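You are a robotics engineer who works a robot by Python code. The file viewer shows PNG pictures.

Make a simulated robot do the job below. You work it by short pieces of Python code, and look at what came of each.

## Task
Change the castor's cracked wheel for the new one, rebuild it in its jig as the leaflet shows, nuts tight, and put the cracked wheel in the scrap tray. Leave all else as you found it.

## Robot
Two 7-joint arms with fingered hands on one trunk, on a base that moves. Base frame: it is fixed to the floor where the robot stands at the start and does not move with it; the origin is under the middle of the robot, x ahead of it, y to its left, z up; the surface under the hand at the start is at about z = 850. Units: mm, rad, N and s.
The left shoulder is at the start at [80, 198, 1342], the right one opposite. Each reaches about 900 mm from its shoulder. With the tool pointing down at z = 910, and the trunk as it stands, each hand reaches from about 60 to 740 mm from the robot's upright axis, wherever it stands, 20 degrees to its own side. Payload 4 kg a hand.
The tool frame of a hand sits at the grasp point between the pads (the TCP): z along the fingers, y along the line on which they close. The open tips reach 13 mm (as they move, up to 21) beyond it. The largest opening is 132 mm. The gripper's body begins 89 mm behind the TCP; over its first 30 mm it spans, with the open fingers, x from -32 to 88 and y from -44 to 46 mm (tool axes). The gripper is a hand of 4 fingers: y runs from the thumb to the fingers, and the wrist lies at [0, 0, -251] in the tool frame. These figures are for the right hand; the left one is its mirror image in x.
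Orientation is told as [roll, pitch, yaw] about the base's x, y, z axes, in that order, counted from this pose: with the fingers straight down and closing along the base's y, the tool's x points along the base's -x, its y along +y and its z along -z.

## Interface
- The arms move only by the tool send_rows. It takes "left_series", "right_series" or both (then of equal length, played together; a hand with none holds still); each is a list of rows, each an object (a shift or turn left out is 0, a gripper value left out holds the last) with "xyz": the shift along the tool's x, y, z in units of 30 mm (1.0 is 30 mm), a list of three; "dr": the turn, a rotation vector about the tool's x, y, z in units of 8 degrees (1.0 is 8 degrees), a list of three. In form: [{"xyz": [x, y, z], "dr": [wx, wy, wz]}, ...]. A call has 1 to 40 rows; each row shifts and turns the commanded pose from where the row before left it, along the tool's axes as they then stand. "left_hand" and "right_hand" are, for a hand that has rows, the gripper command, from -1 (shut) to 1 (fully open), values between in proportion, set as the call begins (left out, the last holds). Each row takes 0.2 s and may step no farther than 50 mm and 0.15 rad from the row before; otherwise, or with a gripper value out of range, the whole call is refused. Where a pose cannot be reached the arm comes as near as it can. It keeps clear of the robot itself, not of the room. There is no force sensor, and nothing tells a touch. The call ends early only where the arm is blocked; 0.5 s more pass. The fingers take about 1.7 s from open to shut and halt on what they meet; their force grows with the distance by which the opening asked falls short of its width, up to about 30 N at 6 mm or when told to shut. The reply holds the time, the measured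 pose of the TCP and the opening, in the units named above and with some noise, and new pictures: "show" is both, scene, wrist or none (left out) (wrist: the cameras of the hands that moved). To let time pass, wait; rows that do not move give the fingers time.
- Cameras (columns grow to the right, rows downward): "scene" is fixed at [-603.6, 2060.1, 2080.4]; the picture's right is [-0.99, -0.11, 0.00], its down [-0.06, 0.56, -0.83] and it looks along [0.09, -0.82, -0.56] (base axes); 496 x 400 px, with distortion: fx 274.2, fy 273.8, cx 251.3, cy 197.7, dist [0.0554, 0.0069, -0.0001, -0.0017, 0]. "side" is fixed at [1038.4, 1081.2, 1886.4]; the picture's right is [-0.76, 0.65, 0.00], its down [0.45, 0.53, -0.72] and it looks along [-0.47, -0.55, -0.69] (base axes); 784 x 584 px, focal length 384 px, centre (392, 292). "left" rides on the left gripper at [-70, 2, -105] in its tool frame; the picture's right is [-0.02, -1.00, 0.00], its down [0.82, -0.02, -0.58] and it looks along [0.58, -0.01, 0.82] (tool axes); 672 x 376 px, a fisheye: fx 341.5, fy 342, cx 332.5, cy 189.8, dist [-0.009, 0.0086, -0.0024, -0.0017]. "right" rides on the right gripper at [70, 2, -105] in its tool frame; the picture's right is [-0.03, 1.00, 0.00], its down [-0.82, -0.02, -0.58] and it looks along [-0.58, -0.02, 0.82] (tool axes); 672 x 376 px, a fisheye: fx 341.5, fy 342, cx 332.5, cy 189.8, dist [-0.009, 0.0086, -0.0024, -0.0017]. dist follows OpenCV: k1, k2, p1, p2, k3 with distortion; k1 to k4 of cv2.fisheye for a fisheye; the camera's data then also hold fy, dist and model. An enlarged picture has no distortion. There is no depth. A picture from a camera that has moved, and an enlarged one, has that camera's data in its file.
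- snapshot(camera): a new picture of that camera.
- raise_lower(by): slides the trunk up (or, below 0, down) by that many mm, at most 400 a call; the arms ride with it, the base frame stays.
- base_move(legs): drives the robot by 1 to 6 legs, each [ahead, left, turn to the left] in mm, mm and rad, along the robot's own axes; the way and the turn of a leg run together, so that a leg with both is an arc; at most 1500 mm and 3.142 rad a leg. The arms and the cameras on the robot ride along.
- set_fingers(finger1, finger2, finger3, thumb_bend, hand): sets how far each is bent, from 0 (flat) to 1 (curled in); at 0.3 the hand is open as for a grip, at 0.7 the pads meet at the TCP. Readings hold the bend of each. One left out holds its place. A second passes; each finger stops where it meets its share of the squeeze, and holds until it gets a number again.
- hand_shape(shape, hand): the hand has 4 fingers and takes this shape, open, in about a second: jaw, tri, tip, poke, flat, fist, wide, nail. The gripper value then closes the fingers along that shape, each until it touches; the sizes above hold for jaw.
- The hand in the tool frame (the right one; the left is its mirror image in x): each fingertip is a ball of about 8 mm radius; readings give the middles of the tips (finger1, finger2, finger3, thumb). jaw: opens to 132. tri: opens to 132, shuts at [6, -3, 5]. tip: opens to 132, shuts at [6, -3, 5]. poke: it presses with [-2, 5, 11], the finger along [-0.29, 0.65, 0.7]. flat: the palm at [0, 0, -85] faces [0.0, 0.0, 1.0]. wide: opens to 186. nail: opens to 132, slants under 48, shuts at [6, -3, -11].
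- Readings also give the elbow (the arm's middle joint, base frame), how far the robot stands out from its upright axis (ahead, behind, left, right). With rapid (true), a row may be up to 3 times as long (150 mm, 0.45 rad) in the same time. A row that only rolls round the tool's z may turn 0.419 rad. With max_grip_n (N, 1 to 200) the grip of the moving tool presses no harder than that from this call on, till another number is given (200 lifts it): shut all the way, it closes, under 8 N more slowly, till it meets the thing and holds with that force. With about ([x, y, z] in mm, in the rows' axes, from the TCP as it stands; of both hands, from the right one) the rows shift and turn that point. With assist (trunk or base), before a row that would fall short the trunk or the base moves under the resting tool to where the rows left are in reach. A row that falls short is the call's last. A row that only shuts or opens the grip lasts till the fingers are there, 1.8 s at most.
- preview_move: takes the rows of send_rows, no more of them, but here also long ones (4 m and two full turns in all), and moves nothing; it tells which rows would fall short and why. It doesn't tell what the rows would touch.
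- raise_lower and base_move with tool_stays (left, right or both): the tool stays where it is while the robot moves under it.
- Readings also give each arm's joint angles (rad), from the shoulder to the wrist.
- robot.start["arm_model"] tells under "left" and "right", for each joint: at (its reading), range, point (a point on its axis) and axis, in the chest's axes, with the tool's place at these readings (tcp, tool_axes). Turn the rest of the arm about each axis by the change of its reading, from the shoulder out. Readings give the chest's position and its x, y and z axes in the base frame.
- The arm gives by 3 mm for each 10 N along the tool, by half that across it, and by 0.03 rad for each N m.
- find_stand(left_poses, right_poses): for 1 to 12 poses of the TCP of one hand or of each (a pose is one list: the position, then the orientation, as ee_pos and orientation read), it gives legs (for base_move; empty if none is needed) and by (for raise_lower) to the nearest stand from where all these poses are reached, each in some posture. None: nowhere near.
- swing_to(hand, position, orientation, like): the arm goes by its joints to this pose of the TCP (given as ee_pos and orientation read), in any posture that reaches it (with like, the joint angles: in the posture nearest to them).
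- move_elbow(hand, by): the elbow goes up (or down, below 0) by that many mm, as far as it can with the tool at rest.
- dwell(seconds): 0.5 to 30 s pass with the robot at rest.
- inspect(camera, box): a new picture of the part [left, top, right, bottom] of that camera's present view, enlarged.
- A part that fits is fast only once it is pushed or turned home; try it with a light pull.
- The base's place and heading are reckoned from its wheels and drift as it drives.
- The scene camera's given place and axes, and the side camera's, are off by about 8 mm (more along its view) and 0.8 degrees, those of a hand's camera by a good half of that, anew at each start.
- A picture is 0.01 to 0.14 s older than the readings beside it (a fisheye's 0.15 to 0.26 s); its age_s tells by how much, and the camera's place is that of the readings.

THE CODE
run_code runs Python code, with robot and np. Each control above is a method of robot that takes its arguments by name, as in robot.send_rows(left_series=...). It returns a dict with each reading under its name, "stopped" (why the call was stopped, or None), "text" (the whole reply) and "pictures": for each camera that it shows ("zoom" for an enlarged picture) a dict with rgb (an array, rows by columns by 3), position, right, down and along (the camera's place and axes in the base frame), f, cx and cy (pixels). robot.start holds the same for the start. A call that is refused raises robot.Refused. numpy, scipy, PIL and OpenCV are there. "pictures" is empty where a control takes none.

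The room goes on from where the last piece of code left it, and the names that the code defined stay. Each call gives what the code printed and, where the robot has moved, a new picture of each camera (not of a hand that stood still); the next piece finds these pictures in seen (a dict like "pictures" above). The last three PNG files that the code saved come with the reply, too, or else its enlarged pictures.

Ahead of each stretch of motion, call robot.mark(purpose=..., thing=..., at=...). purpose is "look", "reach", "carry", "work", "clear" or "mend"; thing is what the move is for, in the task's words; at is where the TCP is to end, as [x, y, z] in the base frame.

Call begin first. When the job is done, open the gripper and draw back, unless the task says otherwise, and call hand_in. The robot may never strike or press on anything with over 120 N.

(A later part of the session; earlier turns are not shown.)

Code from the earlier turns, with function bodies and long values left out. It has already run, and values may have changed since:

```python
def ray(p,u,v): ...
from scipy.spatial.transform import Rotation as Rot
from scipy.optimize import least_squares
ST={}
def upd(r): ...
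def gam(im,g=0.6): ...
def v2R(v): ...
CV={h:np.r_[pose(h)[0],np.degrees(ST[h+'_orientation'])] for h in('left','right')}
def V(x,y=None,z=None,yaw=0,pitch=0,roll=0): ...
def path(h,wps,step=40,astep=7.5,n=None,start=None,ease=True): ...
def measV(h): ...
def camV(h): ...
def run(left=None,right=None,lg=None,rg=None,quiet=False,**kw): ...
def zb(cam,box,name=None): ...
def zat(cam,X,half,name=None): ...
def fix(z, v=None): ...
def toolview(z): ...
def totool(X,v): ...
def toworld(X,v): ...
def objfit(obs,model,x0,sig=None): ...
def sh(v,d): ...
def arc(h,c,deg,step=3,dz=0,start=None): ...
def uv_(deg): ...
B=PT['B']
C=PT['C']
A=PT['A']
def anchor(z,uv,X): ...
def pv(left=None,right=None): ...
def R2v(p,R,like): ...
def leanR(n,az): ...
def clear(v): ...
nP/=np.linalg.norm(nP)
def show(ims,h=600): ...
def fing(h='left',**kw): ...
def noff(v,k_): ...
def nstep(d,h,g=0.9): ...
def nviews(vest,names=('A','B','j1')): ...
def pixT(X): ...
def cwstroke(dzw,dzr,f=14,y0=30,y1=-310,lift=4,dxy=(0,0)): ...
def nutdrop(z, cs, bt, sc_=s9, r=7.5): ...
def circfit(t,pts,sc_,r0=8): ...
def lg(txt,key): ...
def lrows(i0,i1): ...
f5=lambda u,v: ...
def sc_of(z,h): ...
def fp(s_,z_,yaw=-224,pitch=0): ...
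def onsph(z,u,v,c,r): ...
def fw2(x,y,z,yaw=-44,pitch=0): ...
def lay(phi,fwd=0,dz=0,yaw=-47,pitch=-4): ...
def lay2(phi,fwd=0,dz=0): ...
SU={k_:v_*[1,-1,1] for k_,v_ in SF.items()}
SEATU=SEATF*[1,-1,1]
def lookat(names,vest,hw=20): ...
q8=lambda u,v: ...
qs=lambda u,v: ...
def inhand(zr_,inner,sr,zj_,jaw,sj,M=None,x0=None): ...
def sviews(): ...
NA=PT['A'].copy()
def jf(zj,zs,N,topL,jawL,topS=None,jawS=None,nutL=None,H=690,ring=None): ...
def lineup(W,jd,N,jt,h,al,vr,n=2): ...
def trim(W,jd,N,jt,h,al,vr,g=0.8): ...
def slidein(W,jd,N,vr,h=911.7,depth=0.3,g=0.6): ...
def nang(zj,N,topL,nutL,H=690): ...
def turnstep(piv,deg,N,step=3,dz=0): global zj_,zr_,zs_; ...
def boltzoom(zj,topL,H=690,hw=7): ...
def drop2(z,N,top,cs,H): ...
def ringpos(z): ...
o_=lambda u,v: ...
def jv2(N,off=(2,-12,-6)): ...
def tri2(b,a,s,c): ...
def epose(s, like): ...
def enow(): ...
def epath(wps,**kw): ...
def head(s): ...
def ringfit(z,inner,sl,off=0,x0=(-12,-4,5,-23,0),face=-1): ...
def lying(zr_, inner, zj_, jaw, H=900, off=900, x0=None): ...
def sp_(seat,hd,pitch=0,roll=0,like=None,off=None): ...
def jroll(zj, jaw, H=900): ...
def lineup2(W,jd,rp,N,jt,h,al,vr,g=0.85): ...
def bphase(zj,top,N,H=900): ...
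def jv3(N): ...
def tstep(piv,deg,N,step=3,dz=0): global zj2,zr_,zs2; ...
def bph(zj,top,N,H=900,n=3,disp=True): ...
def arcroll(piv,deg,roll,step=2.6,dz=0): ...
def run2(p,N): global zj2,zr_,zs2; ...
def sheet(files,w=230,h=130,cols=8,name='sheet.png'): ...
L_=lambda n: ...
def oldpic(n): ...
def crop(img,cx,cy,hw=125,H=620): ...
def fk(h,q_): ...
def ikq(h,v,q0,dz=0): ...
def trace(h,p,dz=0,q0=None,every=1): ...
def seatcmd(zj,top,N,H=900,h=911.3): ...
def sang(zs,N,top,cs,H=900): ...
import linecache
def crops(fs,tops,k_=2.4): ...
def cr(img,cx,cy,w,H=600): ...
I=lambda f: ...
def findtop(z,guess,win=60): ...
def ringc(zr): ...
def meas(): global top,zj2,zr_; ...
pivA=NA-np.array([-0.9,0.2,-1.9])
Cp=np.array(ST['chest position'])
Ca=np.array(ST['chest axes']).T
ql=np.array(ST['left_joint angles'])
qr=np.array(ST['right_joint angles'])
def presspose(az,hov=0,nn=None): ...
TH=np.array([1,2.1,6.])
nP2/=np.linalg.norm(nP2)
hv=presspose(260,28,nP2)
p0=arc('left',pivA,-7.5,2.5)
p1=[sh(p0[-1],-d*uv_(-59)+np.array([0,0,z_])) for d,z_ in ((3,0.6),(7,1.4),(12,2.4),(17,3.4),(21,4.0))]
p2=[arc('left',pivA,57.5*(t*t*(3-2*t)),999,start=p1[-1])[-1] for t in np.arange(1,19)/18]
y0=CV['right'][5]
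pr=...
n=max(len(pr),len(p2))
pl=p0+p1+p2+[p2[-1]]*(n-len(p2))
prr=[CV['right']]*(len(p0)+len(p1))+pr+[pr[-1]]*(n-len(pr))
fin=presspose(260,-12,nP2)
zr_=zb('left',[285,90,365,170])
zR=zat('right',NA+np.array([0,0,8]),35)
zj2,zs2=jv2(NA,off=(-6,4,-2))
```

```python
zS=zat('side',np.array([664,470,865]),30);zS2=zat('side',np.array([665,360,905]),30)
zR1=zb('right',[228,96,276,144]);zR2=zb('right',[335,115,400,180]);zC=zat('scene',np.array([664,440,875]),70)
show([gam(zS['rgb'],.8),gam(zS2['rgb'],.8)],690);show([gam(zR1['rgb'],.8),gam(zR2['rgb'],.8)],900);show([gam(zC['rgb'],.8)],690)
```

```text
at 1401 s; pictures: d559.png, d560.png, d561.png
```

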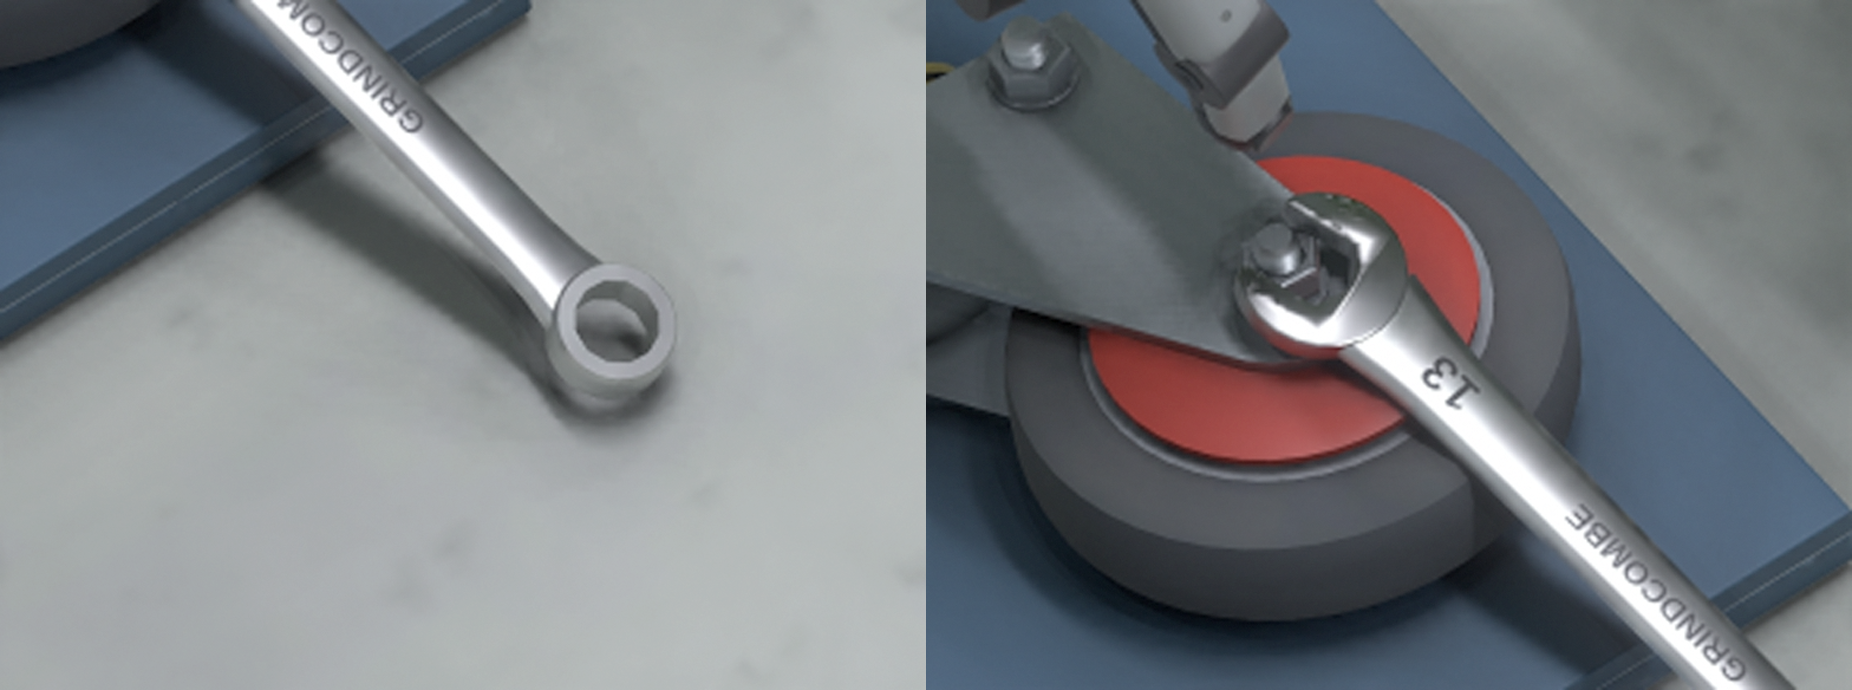

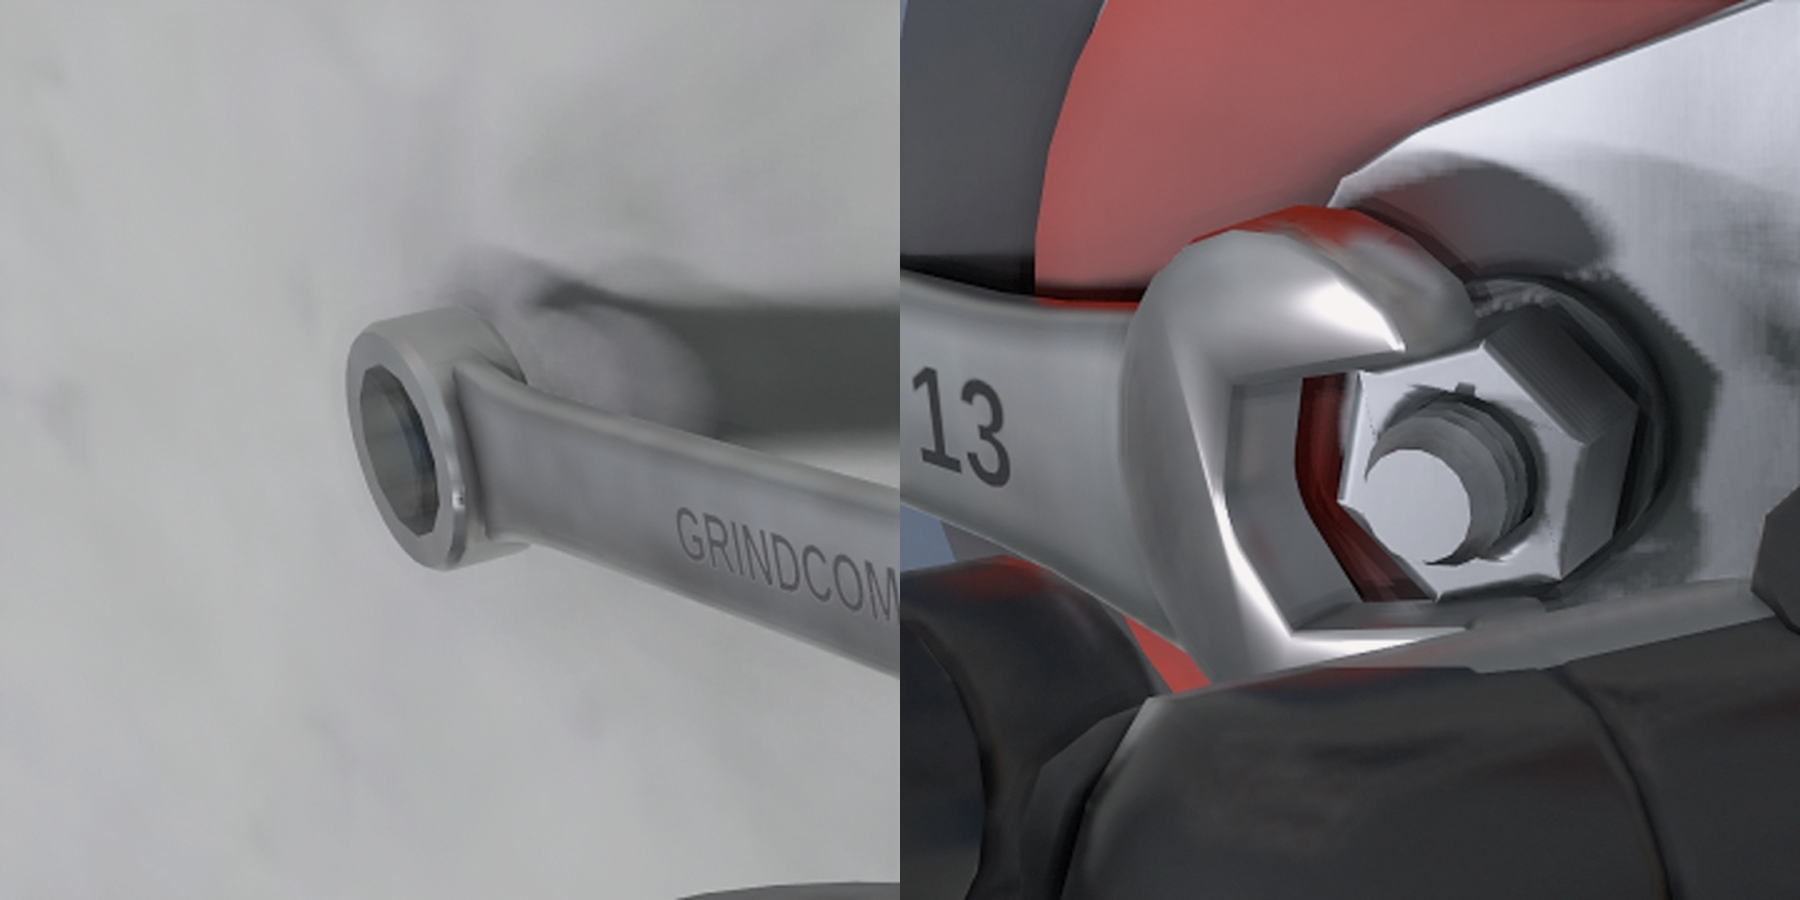

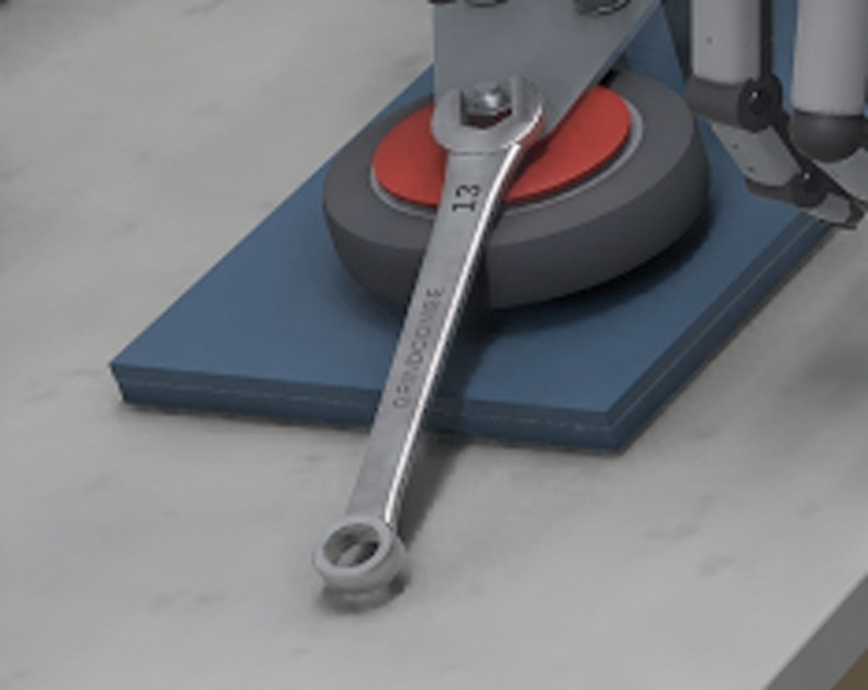

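```python
def anch(z,h,top,N,H=900,z2=None):
    sl=H/z['rgb'].shape[0];v=np.r_[measV(h)[:3],(measV(h)[3:]+camV(h)[3:])/2]
    b=fix(z,v);d=ray(b,top[0]/sl,top[1]/sl);o=N-b['position'];v[:3]+=o-d*(o@d);print(h,'real-cmd',(v-CV[h]).round(1));return v
vR_=anch(zR2,'right',(517,506),NA);vL_=anch(zj2,'left',(478,431),NA)
s9=lambda u,v:(u*672/900,v*672/900);s6=lambda u,v:(u*584/690,v*584/690)
aS2=anchor(zS2,s6(348,238),NA);aS=fix(zS);aS['position']=aS2['position']
obs=[(fix(zR2,vR_),{'tipB':s9(505,348),'cB':s9(330,386),'cA':s9(391,633)}),(fix(zR1,vR_),{'ring':s9(400,452)}),(fix(zj2,vL_),{'cA':s9(558,268),'cB':s9(675,326),'tipB':s9(535,477)}),(aS,{'ring':s6(617,321)})]
xs=objfit(obs,SU,[660,485,860,0,-24,-90])
Rs=Rot.from_euler('xyz',xs[3:],degrees=True).as_matrix();print('seat',(xs[:3]+Rs@SEATU).round(1),'front',(xs[:3]+Rs@[37,0,0]).round(1),'ring low',(xs[:3]+Rs@[-11,0,-4.2]).round(1))
rT=np.array([-18.7,-1.5,5.2]);RT=Rot.from_euler('xyz',[180,2.6,0],degrees=True).as_matrix()
def grippose(xs,like,up=0,r_=None):
    Rs=Rot.from_euler('xyz',xs[3:],degrees=True).as_matrix();R=Rs@RT.T;return R2v(xs[:3]-R@(rT if r_ is None else r_)+up*Rs[:,2],R,like)
g=grippose(xs,V(0,0,0,-270));print(g.round(1),'tips z',[toworld(t_,g)[2].round(1) for t_ in ([-18,25,5],[-18,-25,5],[18,25,5])],'cam',toworld([-70,2,-105],g).round(),'wrist',toworld([0,0,-251],g).round())
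pg=path('left',[V(560,450,935,-235,10,-3),grippose(xs,g,45),grippose(xs,g,14)],step=40);print(len(pg));pv(left=pg+[g])
Cp=np.array(ST['chest position']);q_=trace('left',pg+[g],every=4)
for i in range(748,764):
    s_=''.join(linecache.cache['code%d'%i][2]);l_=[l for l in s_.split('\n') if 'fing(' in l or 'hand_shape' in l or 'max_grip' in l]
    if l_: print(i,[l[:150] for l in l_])
```

```text
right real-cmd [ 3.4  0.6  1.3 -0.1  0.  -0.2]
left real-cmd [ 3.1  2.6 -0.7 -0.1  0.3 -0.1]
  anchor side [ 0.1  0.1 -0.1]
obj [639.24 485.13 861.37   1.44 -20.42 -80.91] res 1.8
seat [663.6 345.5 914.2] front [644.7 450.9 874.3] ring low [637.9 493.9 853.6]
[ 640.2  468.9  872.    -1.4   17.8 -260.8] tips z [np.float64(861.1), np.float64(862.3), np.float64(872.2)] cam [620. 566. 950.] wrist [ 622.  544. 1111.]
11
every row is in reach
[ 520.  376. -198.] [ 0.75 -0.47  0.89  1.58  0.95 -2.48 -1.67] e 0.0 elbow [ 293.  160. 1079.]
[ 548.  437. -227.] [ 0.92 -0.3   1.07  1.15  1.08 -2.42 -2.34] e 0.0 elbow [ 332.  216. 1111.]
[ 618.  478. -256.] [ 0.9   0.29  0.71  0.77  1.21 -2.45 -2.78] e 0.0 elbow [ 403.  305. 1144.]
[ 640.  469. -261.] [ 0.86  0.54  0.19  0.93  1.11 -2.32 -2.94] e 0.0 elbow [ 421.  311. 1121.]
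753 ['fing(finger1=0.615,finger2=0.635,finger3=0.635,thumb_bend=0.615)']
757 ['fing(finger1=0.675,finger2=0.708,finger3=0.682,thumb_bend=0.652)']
at 1401 s; pictures: scene, side
```

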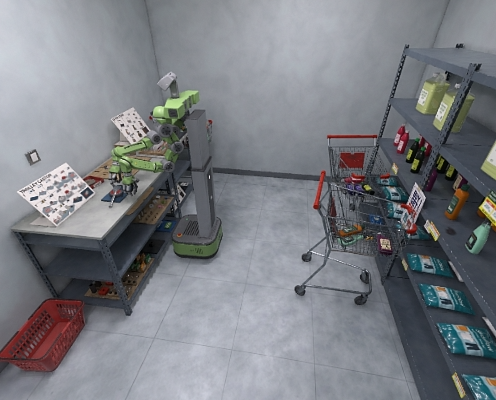

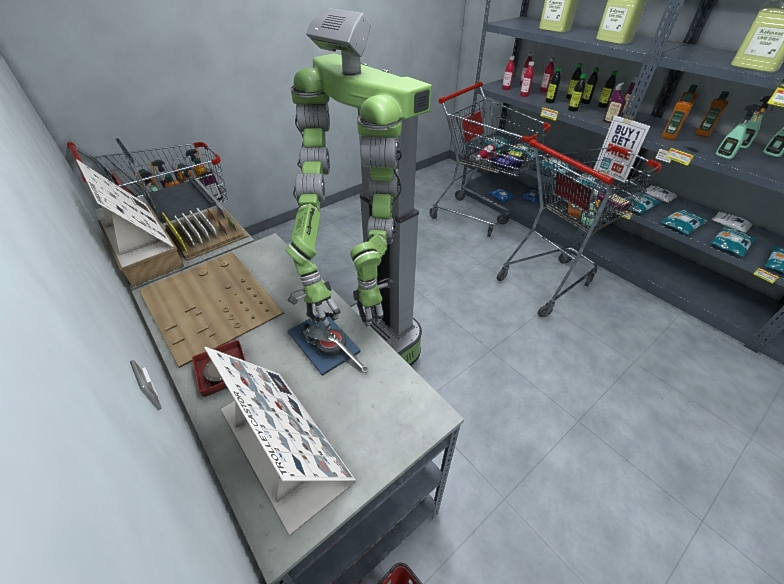

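```python
DL=np.array([2.5,2.0,-1.0])
gc=sh(g,-DL);pg=path('left',[V(560,450,935,-235,10,-3),sh(grippose(xs,g,45),-DL),sh(grippose(xs,g,15),-DL)],step=40)
robot.mark(purpose='mend',thing='spanner (pick it up by the ring)',at=list(map(float,g[:3].round(0))))
fing(finger1=0.585,finger2=0.61,finger3=0.61,thumb_bend=0.585)
run(left=pg+[pg[-1]]*2)
def gview():
    zr=zb('left',[275,80,375,180]);zj=zb('left',[290,300,366,376]);zs=zat('side',xs[:3]+[2,-18,8],25);show([gam(zr['rgb'],0.75),zj['rgb']],900);show([gam(zs['rgb'],0.75)],690);print(ST['left_fingertips']);return zr,zj,zs
zr,zj,zs=gview()
```

```text
1402.4 left [[-18.2, 25.3, 5.4], [17.7, 20.9, 5.1], [18.0, -22.8, 5.1], [-18.4, -28.1, 4.9]] err [ 3.3  1.7 -0.3  0.   0.4  0.3]
1405.1 l cmd [ 636.5  472.   887.1   -1.4   17.8 -260.8] err [ 3.19  0.94 -2.26 -0.18  0.29 -0.21] camerr [ 3.43  1.07 -2.13 -0.24  0.1  -0.16] w 40.2 q [0.873, 0.508, 0.241, 0.939, 1.157, -2.372, -2.904] chestz 1371.5
[[-18.3, 26.9, 4.4], [18.6, 23.8, 5.3], [18.0, -22.8, 5.1], [-18.4, -28.1, 4.9]]
at 1405 s; pictures: scene, left, side, d562.png, d563.png
```

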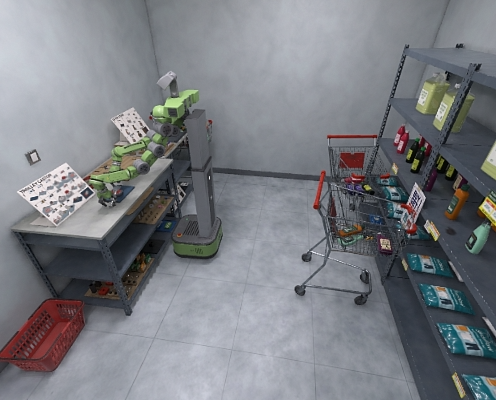

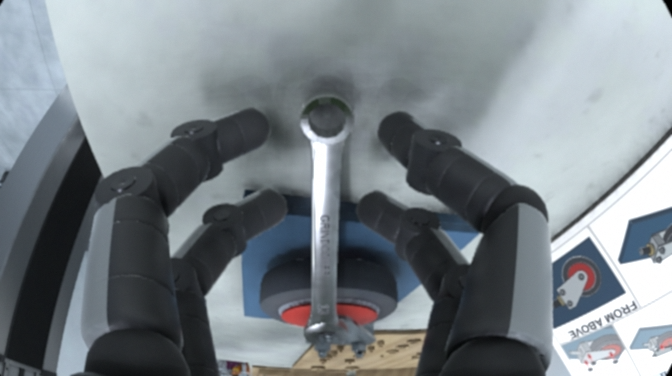

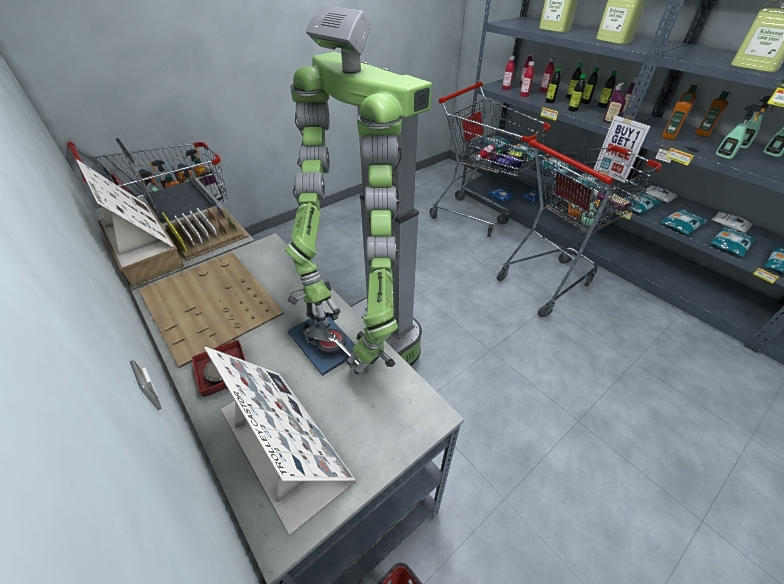

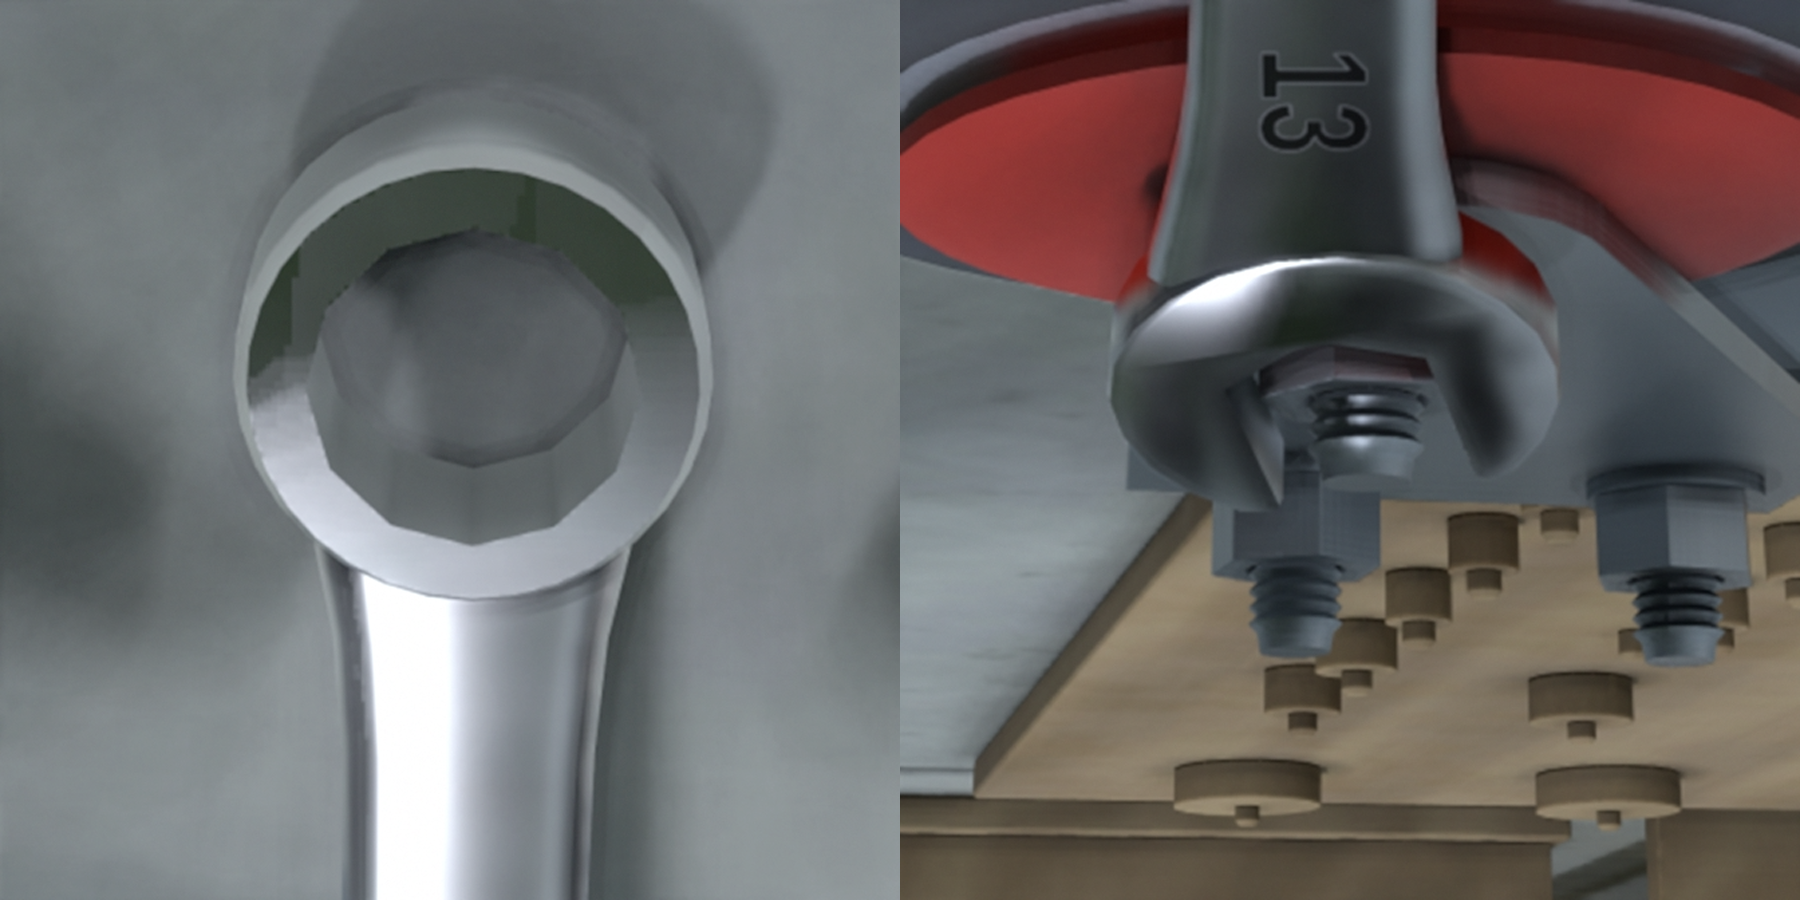

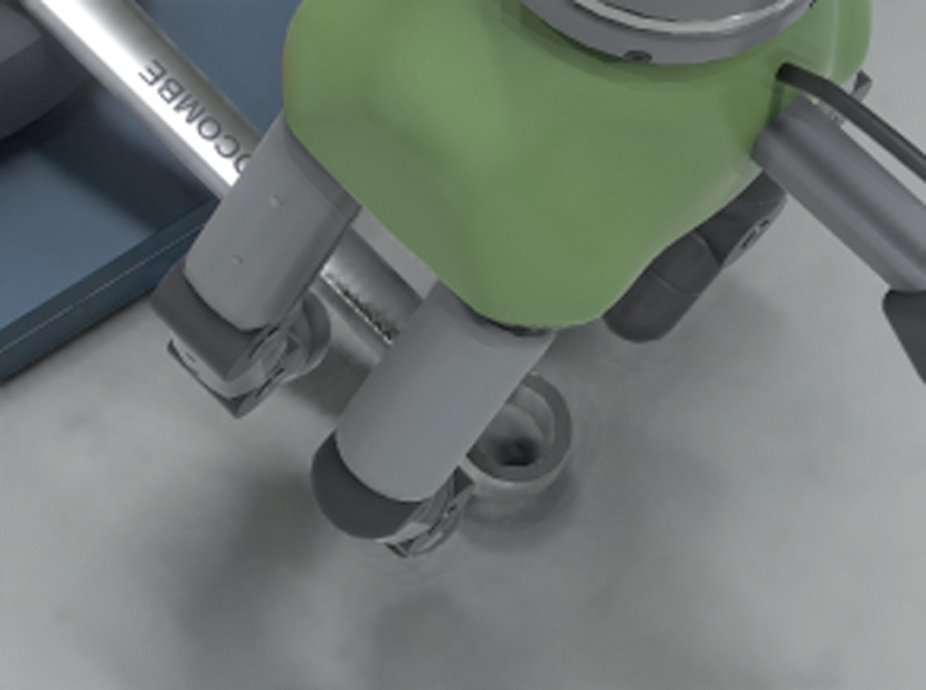

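```python
def inhand2(zr_,inner,zj_,jaw,x0):
    tr=toolview(zr_);tj=toolview(zj_);sr=900/672
    RR=lambda x:Rot.from_euler('xyz',[180+x[3],x[4],x[5]],degrees=True).as_matrix()
    def f(x):
        R=RR(x);E=[];n=R[:,2];c=x[:3]+R@SU['ring']
        for u,v in inner:
            d=ray(tr,u/sr,v/sr);p=tr['position']+d*((c-tr['position'])@n)/(d@n);E.append((np.linalg.norm(p-c)-7.5)/0.06)
        for k_,(u,v) in jaw.items(): E+=list(np.cross(x[:3]+R@SU[k_]-tj['position'],ray(tj,u/sr,v/sr))/0.4)
        return np.r_[E,x[3]/6]
    s=least_squares(f,x0,loss='soft_l1');x=s.x
    print('ring mid',x[:3].round(2),'roll,pitch,yaw',x[3:].round(2),'handle@front',(x[:3]+RR(x)@[37,0,0]).round(1),'res',np.abs(s.fun).max().round(1));return x[:3],RR(x)
inner=[(475,230),(560,252),(622,311),(637,393),(617,470),(553,525),(472,545),(392,524),(330,468),(307,388),(326,309),(390,249)]
a_,R_=inhand2(zr,inner,zj,{'cA':(325,392),'cB':(527,357),'tipA':(380,505),'tipB':(580,475)},[-19,-1,20,0,2.6,0])
vv=np.r_[CV['left'][:3]+DL,(measV('left')[3:]+camV('left')[3:])/2];print('ring in world',toworld(a_,vv).round(1),'side fit',xs[:3].round(1),'expected in tool',totool(xs[:3],vv).round(1),zr['f'],zr_['f'])
```

```text
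ring mid [-17.4   -1.47  19.42] roll,pitch,yaw [-0.92  1.99 -0.21] handle@front [19.6 -1.6 18.1] res 2.3
ring in world [639.4 484.7 862.3] side fit [639.2 485.1 861.4] expected in tool [-18.1  -1.4  20.1] 2183.0 2506.8
at 1405 s; pictures: none, as the robot has not moved
```

```python
c=CV['left'].copy()
rT=np.array([-18.2,-1.5,5.2]);RT=Rot.from_euler('xyz',[180-0.9,2.8,-0.1],degrees=True).as_matrix()
Rw=v2R(c)@R_;pw=toworld(a_,c);Rn=Rw@RT.T;gc=R2v(pw-Rn@rT,Rn,c);print(gc.round(1))
p=[c+(gc-c)*t for t in (0.3,0.65,0.9,1.0)]
if pv(left=p):
    robot.mark(purpose='mend',thing='spanner (grip the ring)',at=list(map(float,(gc[:3]+DL).round(0))))
    run(left=p+[p[-1]]*2)
    zr_=zb('left',[285,90,365,170]);rc=ringc(zr_);print(rc)
    if abs(rc[0]-905)<22 and 275<rc[1]<309:
        fing(finger1=0.677,thumb_bend=0.652,finger2=0.70,finger3=0.687)
    zr,zj=sviews();show([gam(zr['rgb'],0.75),zj['rgb']],900);print(ringc(zr))
```

```text
[ 637.7  466.8  873.6   -1.4   17.  -260.7]
every row is in reach
1406.4 l cmd [ 637.7  466.8  873.6   -1.4   17.  -260.7] err [ 1.39  3.37 -0.15 -0.08  0.29  0.23] camerr [ 3.58  2.13 -1.34 -0.11  0.15  0.16] w 40.2 q [0.86, 0.503, 0.215, 0.949, 1.108, -2.316, -2.934] chestz 1371.5
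(903, 302, 0.985)
  1407.7 left [[-17.3, 15.3, 5.1], [17.6, 11.5, 6.3], [17.3, -14.0, 6.4], [-18.6, -17.2, 6.7]] err [ 1.4  3.4 -0.2 -0.1  0.3  0.2]
(889, 272, 0.985)
at 1408 s; pictures: scene, left, side, d564.png
```

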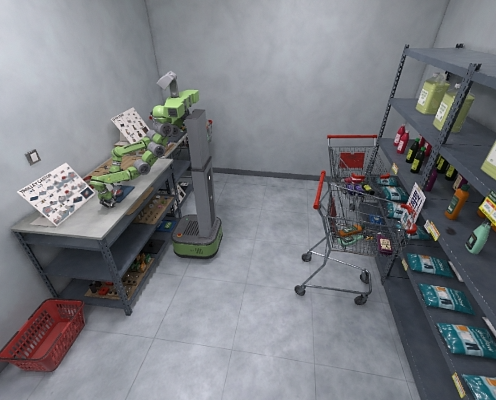

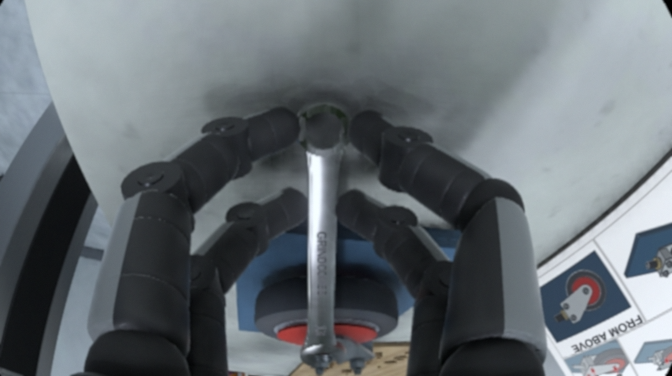

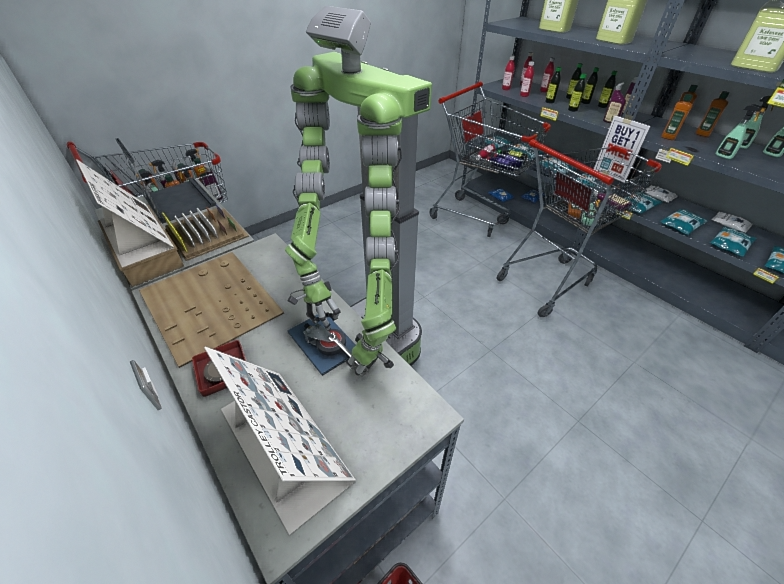

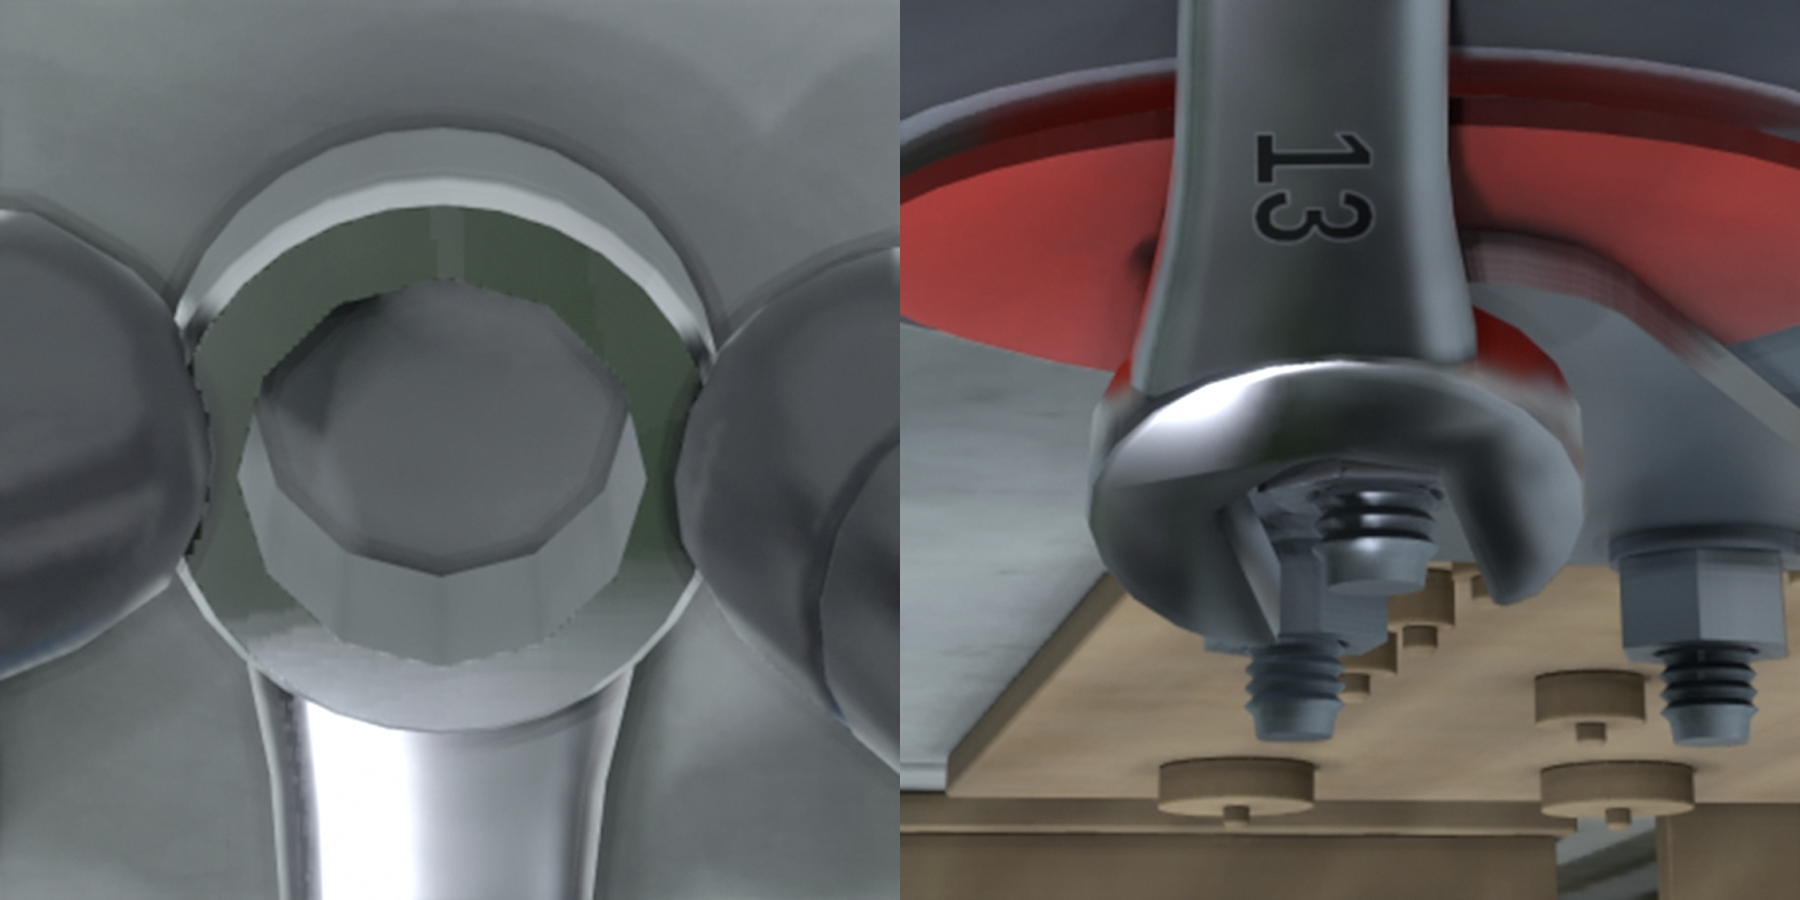

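```python
inner=[(443,278),(547,303),(620,378),(646,479),(618,574),(543,643),(441,664),(340,641),(266,573),(238,476),(263,377),(337,304)]
a_,R_=inhand2(zr,inner,zj,{'cA':(319,510),'cB':(541,470),'tipA':(375,638),'tipB':(603,604)},[-19,-1,7,0,2.6,0])
vv=np.r_[CV['left'][:3]+[2.5,2.5,-0.8],(measV('left')[3:]+camV('left')[3:])/2];print('ring in world',toworld(a_,vv).round(1),'tips',[toworld(t_,vv).round(1) for t_ in ST['left_fingertips']])
print(Rot.from_matrix(v2R(vv)@R_).as_euler('xyz',degrees=True).round(1),toworld(a_+R_@SEATU,vv).round(1))
zs=zat('side',xs[:3]+[2,-18,8],25);zc=zat('scene',xs[:3]+[2,-18,8],45);show([gam(zs['rgb'],0.7),gam(zc['rgb'],0.7)],690)
zR1=zb('right',[215,85,315,165]);show([gam(zR1['rgb'],.7)],900)
```

```text
ring mid [-17.65  -0.38   9.26] roll,pitch,yaw [-1.58  4.75 -0.09] handle@front [19.2 -0.4  6.2] res 1.7
ring in world [638.5 483.4 858.7] tips [array([622.8, 481.5, 862.4]), array([632.1, 449. , 871.7]), array([657.2, 453.6, 872.1]), array([654.7, 487.9, 861.3])]
[ -0.1 -22.  -80.5] [663.5 345.4 915.3]
at 1408 s; pictures: d565.png, d566.png
```

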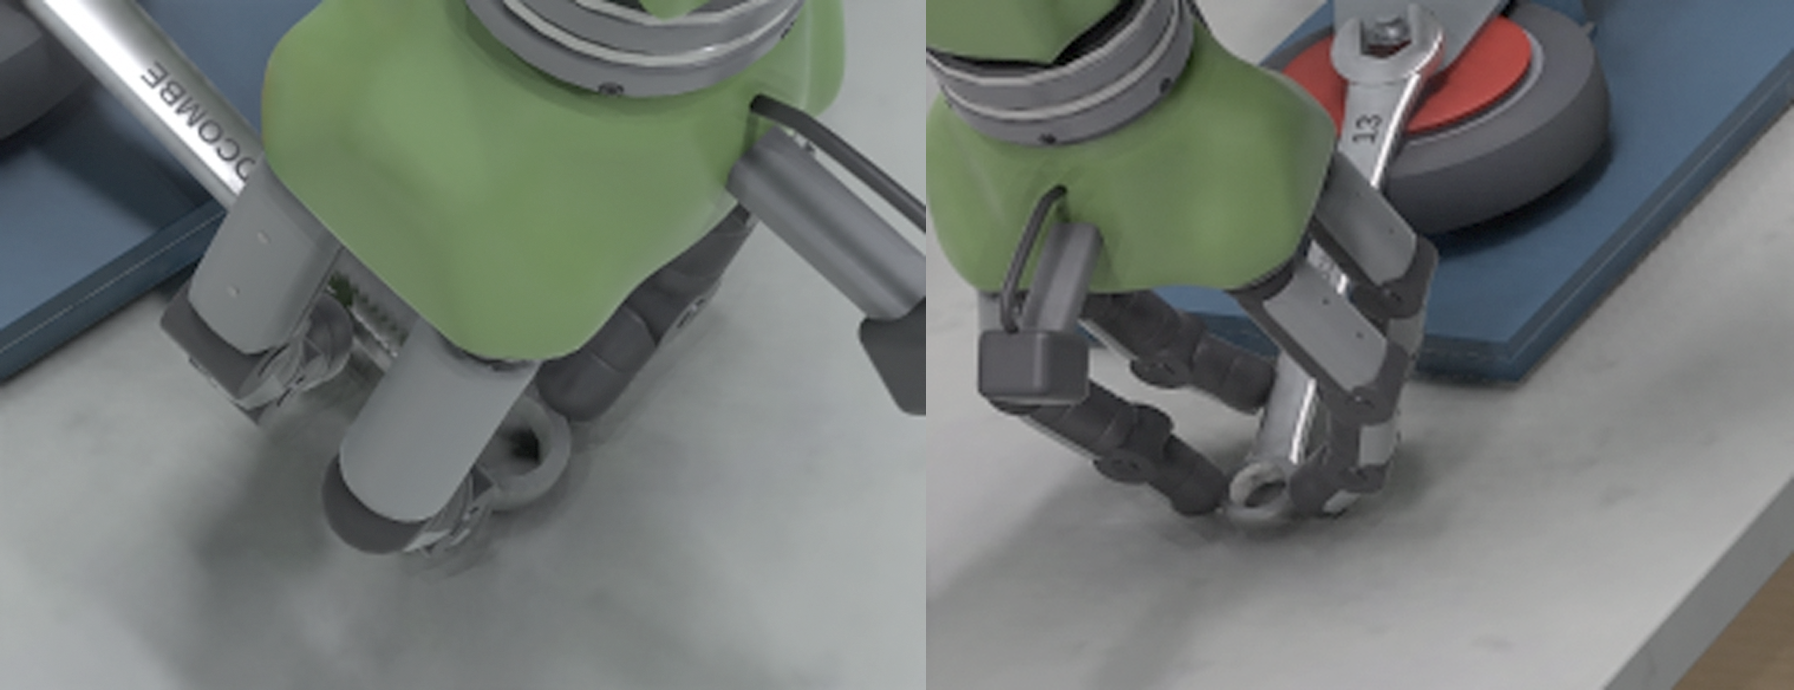

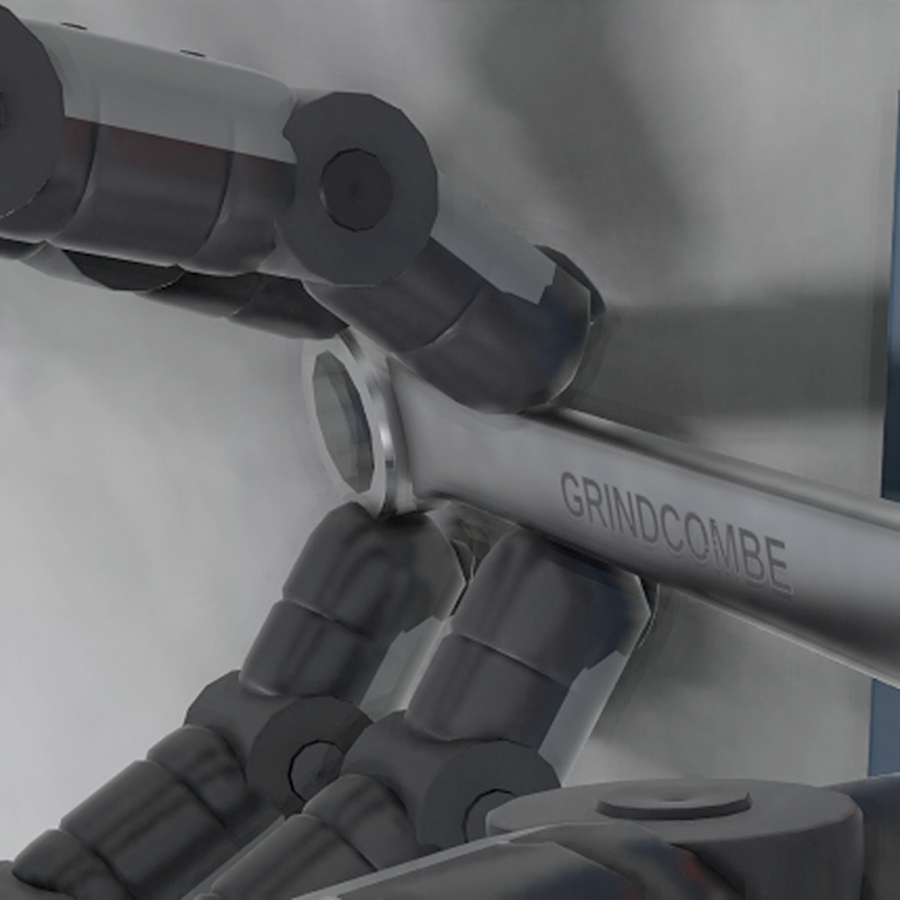

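```python
c=CV['left'].copy()
rT=np.array([-18.0,-0.9,6.0]);RT=Rot.from_euler('xyz',[180-1.2,3.8,-0.1],degrees=True).as_matrix()
Rw=v2R(c)@R_;pw=toworld(a_,c);Rn=Rw@RT.T;gc=R2v(pw-Rn@rT,Rn,c);print(gc.round(1))
p=[c+(gc-c)*t for t in (0.5,1.0)]
if pv(left=p):
    robot.mark(purpose='mend',thing='spanner (grip the ring)',at=list(map(float,(gc[:3]+DL).round(0))))
    fing(finger1=0.612,finger2=0.635,finger3=0.632,thumb_bend=0.608)
    run(left=p+[p[-1]]*2)
    zr_=zb('left',[285,90,365,170]);rc=ringc(zr_);print(rc)
    fing(finger1=0.677,thumb_bend=0.652,finger2=0.70,finger3=0.687)
    zr,zj=sviews();show([gam(zr['rgb'],0.75),zj['rgb']],900);print(ringc(zr))
```

```text
[ 637.5  465.7  870.8   -1.    18.  -260.8]
every row is in reach
  1408.6 left [[-18.2, 23.4, 5.8], [18.0, 18.9, 5.2], [17.3, -19.8, 6.2], [-18.3, -24.6, 5.3]] err [ 1.5  3.3 -0.2 -0.1  0.3  0.2]
1409.8 l cmd [ 637.5  465.7  870.8   -1.    18.  -260.8] err [ 3.73  1.53 -0.68 -0.32  0.2   0.29] camerr [ 4.55  1.5  -0.33 -0.35  0.04  0.19] w 31.9 q [0.862, 0.515, 0.206, 0.932, 1.112, -2.309, -2.939] chestz 1370.7
(922, 272, 1)
  1411.0 left [[-18.0, 19.9, 6.2], [18.6, 11.4, 7.2], [18.8, -13.2, 6.0], [-18.7, -17.1, 4.1]] err [ 2.4  1.6  0.8 -0.1 -0.   0.3]
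(881, 269, 0.985)
at 1411 s; pictures: scene, left, side, d567.png
```

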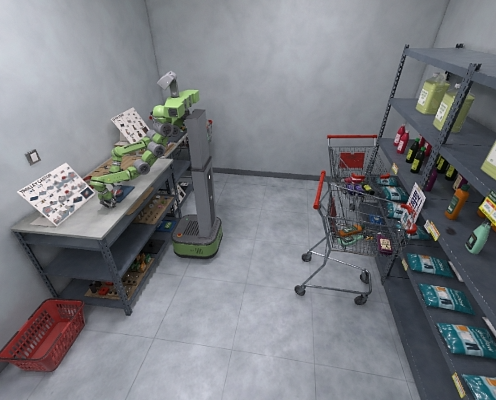

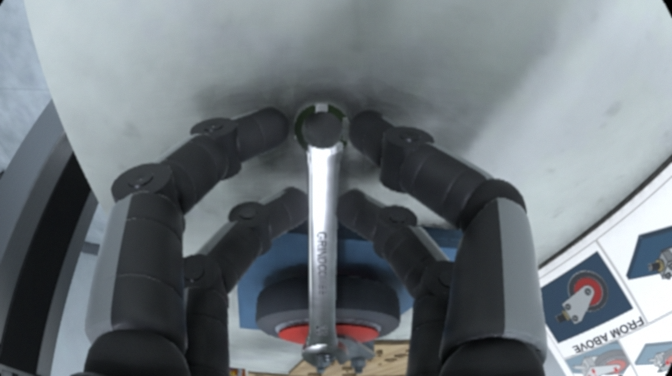

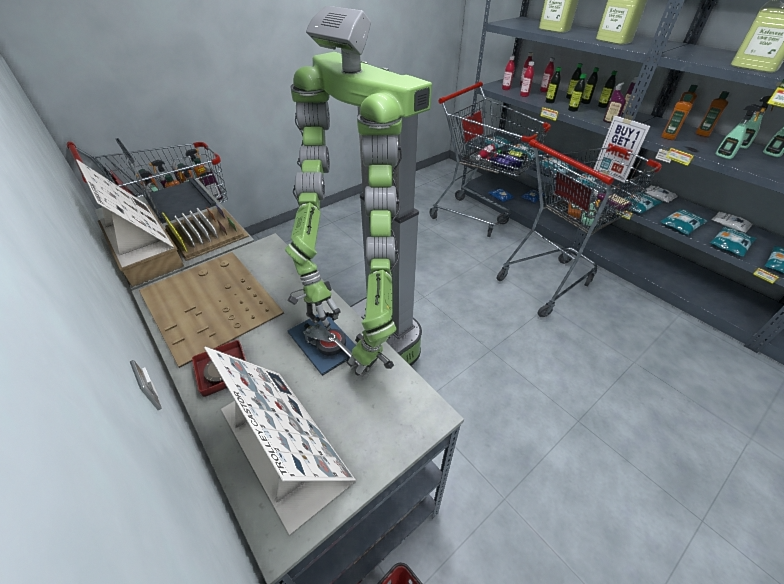

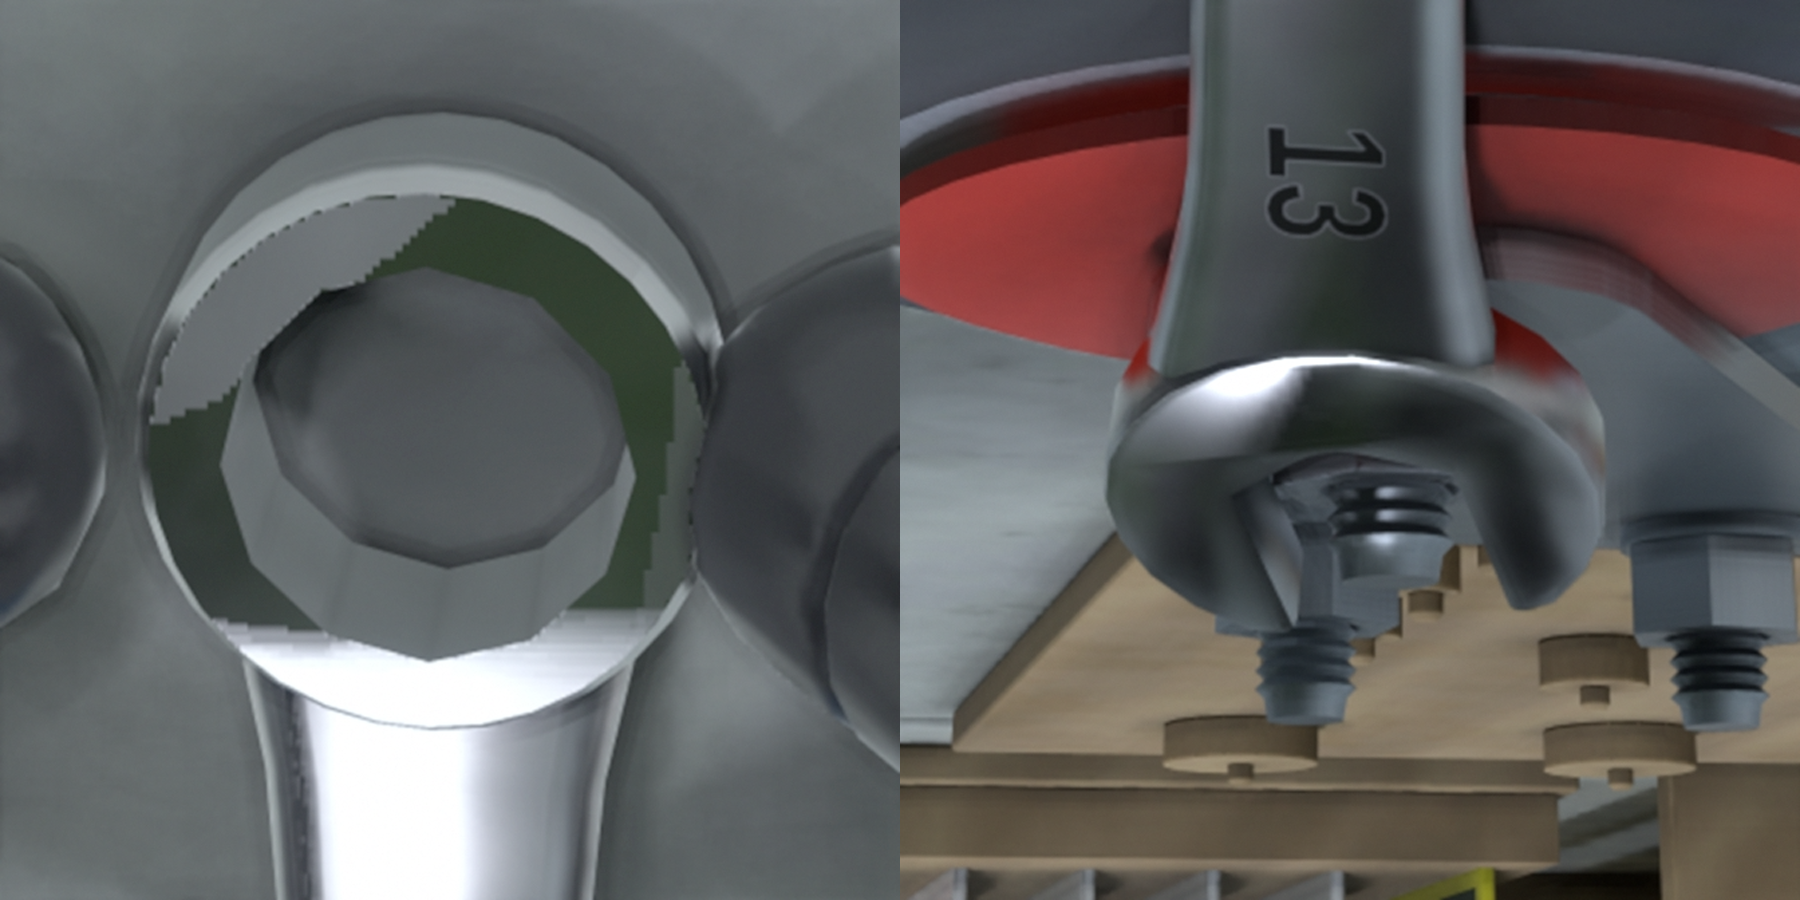

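```python
c=CV['left'].copy();up=-v2R(c)[:,2]
p=[sh(c,up*d) for d in (1.5,3,4.2)]
run(left=p+[p[-1]]*2);print(ST['left_fingertips'])
zr_=zb('left',[285,90,365,170]);print(ringc(zr_))
fing(finger1=0.68,thumb_bend=0.655)
zr,zj=sviews();show([gam(zr['rgb'],0.75),zj['rgb']],900);print(ringc(zr))
```

```text
1412.1 l cmd [ 637.2  466.9  874.8   -1.    18.  -260.8] err [ 3.21  2.46 -0.88 -0.26  0.26  0.12] camerr [ 4.08  2.59 -0.92 -0.35 -0.01  0.16] w 18.5 q [0.866, 0.513, 0.213, 0.932, 1.122, -2.323, -2.934] chestz 1371.5
[[-18.0, 18.0, 6.2], [18.0, 12.0, 5.9], [17.9, -13.9, 5.3], [-18.9, -15.8, 5.7]]
(891, 270, 0.985)
  1413.4 left [[-18.7, 14.6, 7.6], [17.9, 10.9, 6.7], [18.1, -13.9, 7.1], [-18.9, -15.8, 5.7]] err [ 3.3  2.7 -0.9 -0.3  0.3  0.1]
(931, 258, 0.985)
at 1413 s; pictures: scene, left, side, d568.png
```

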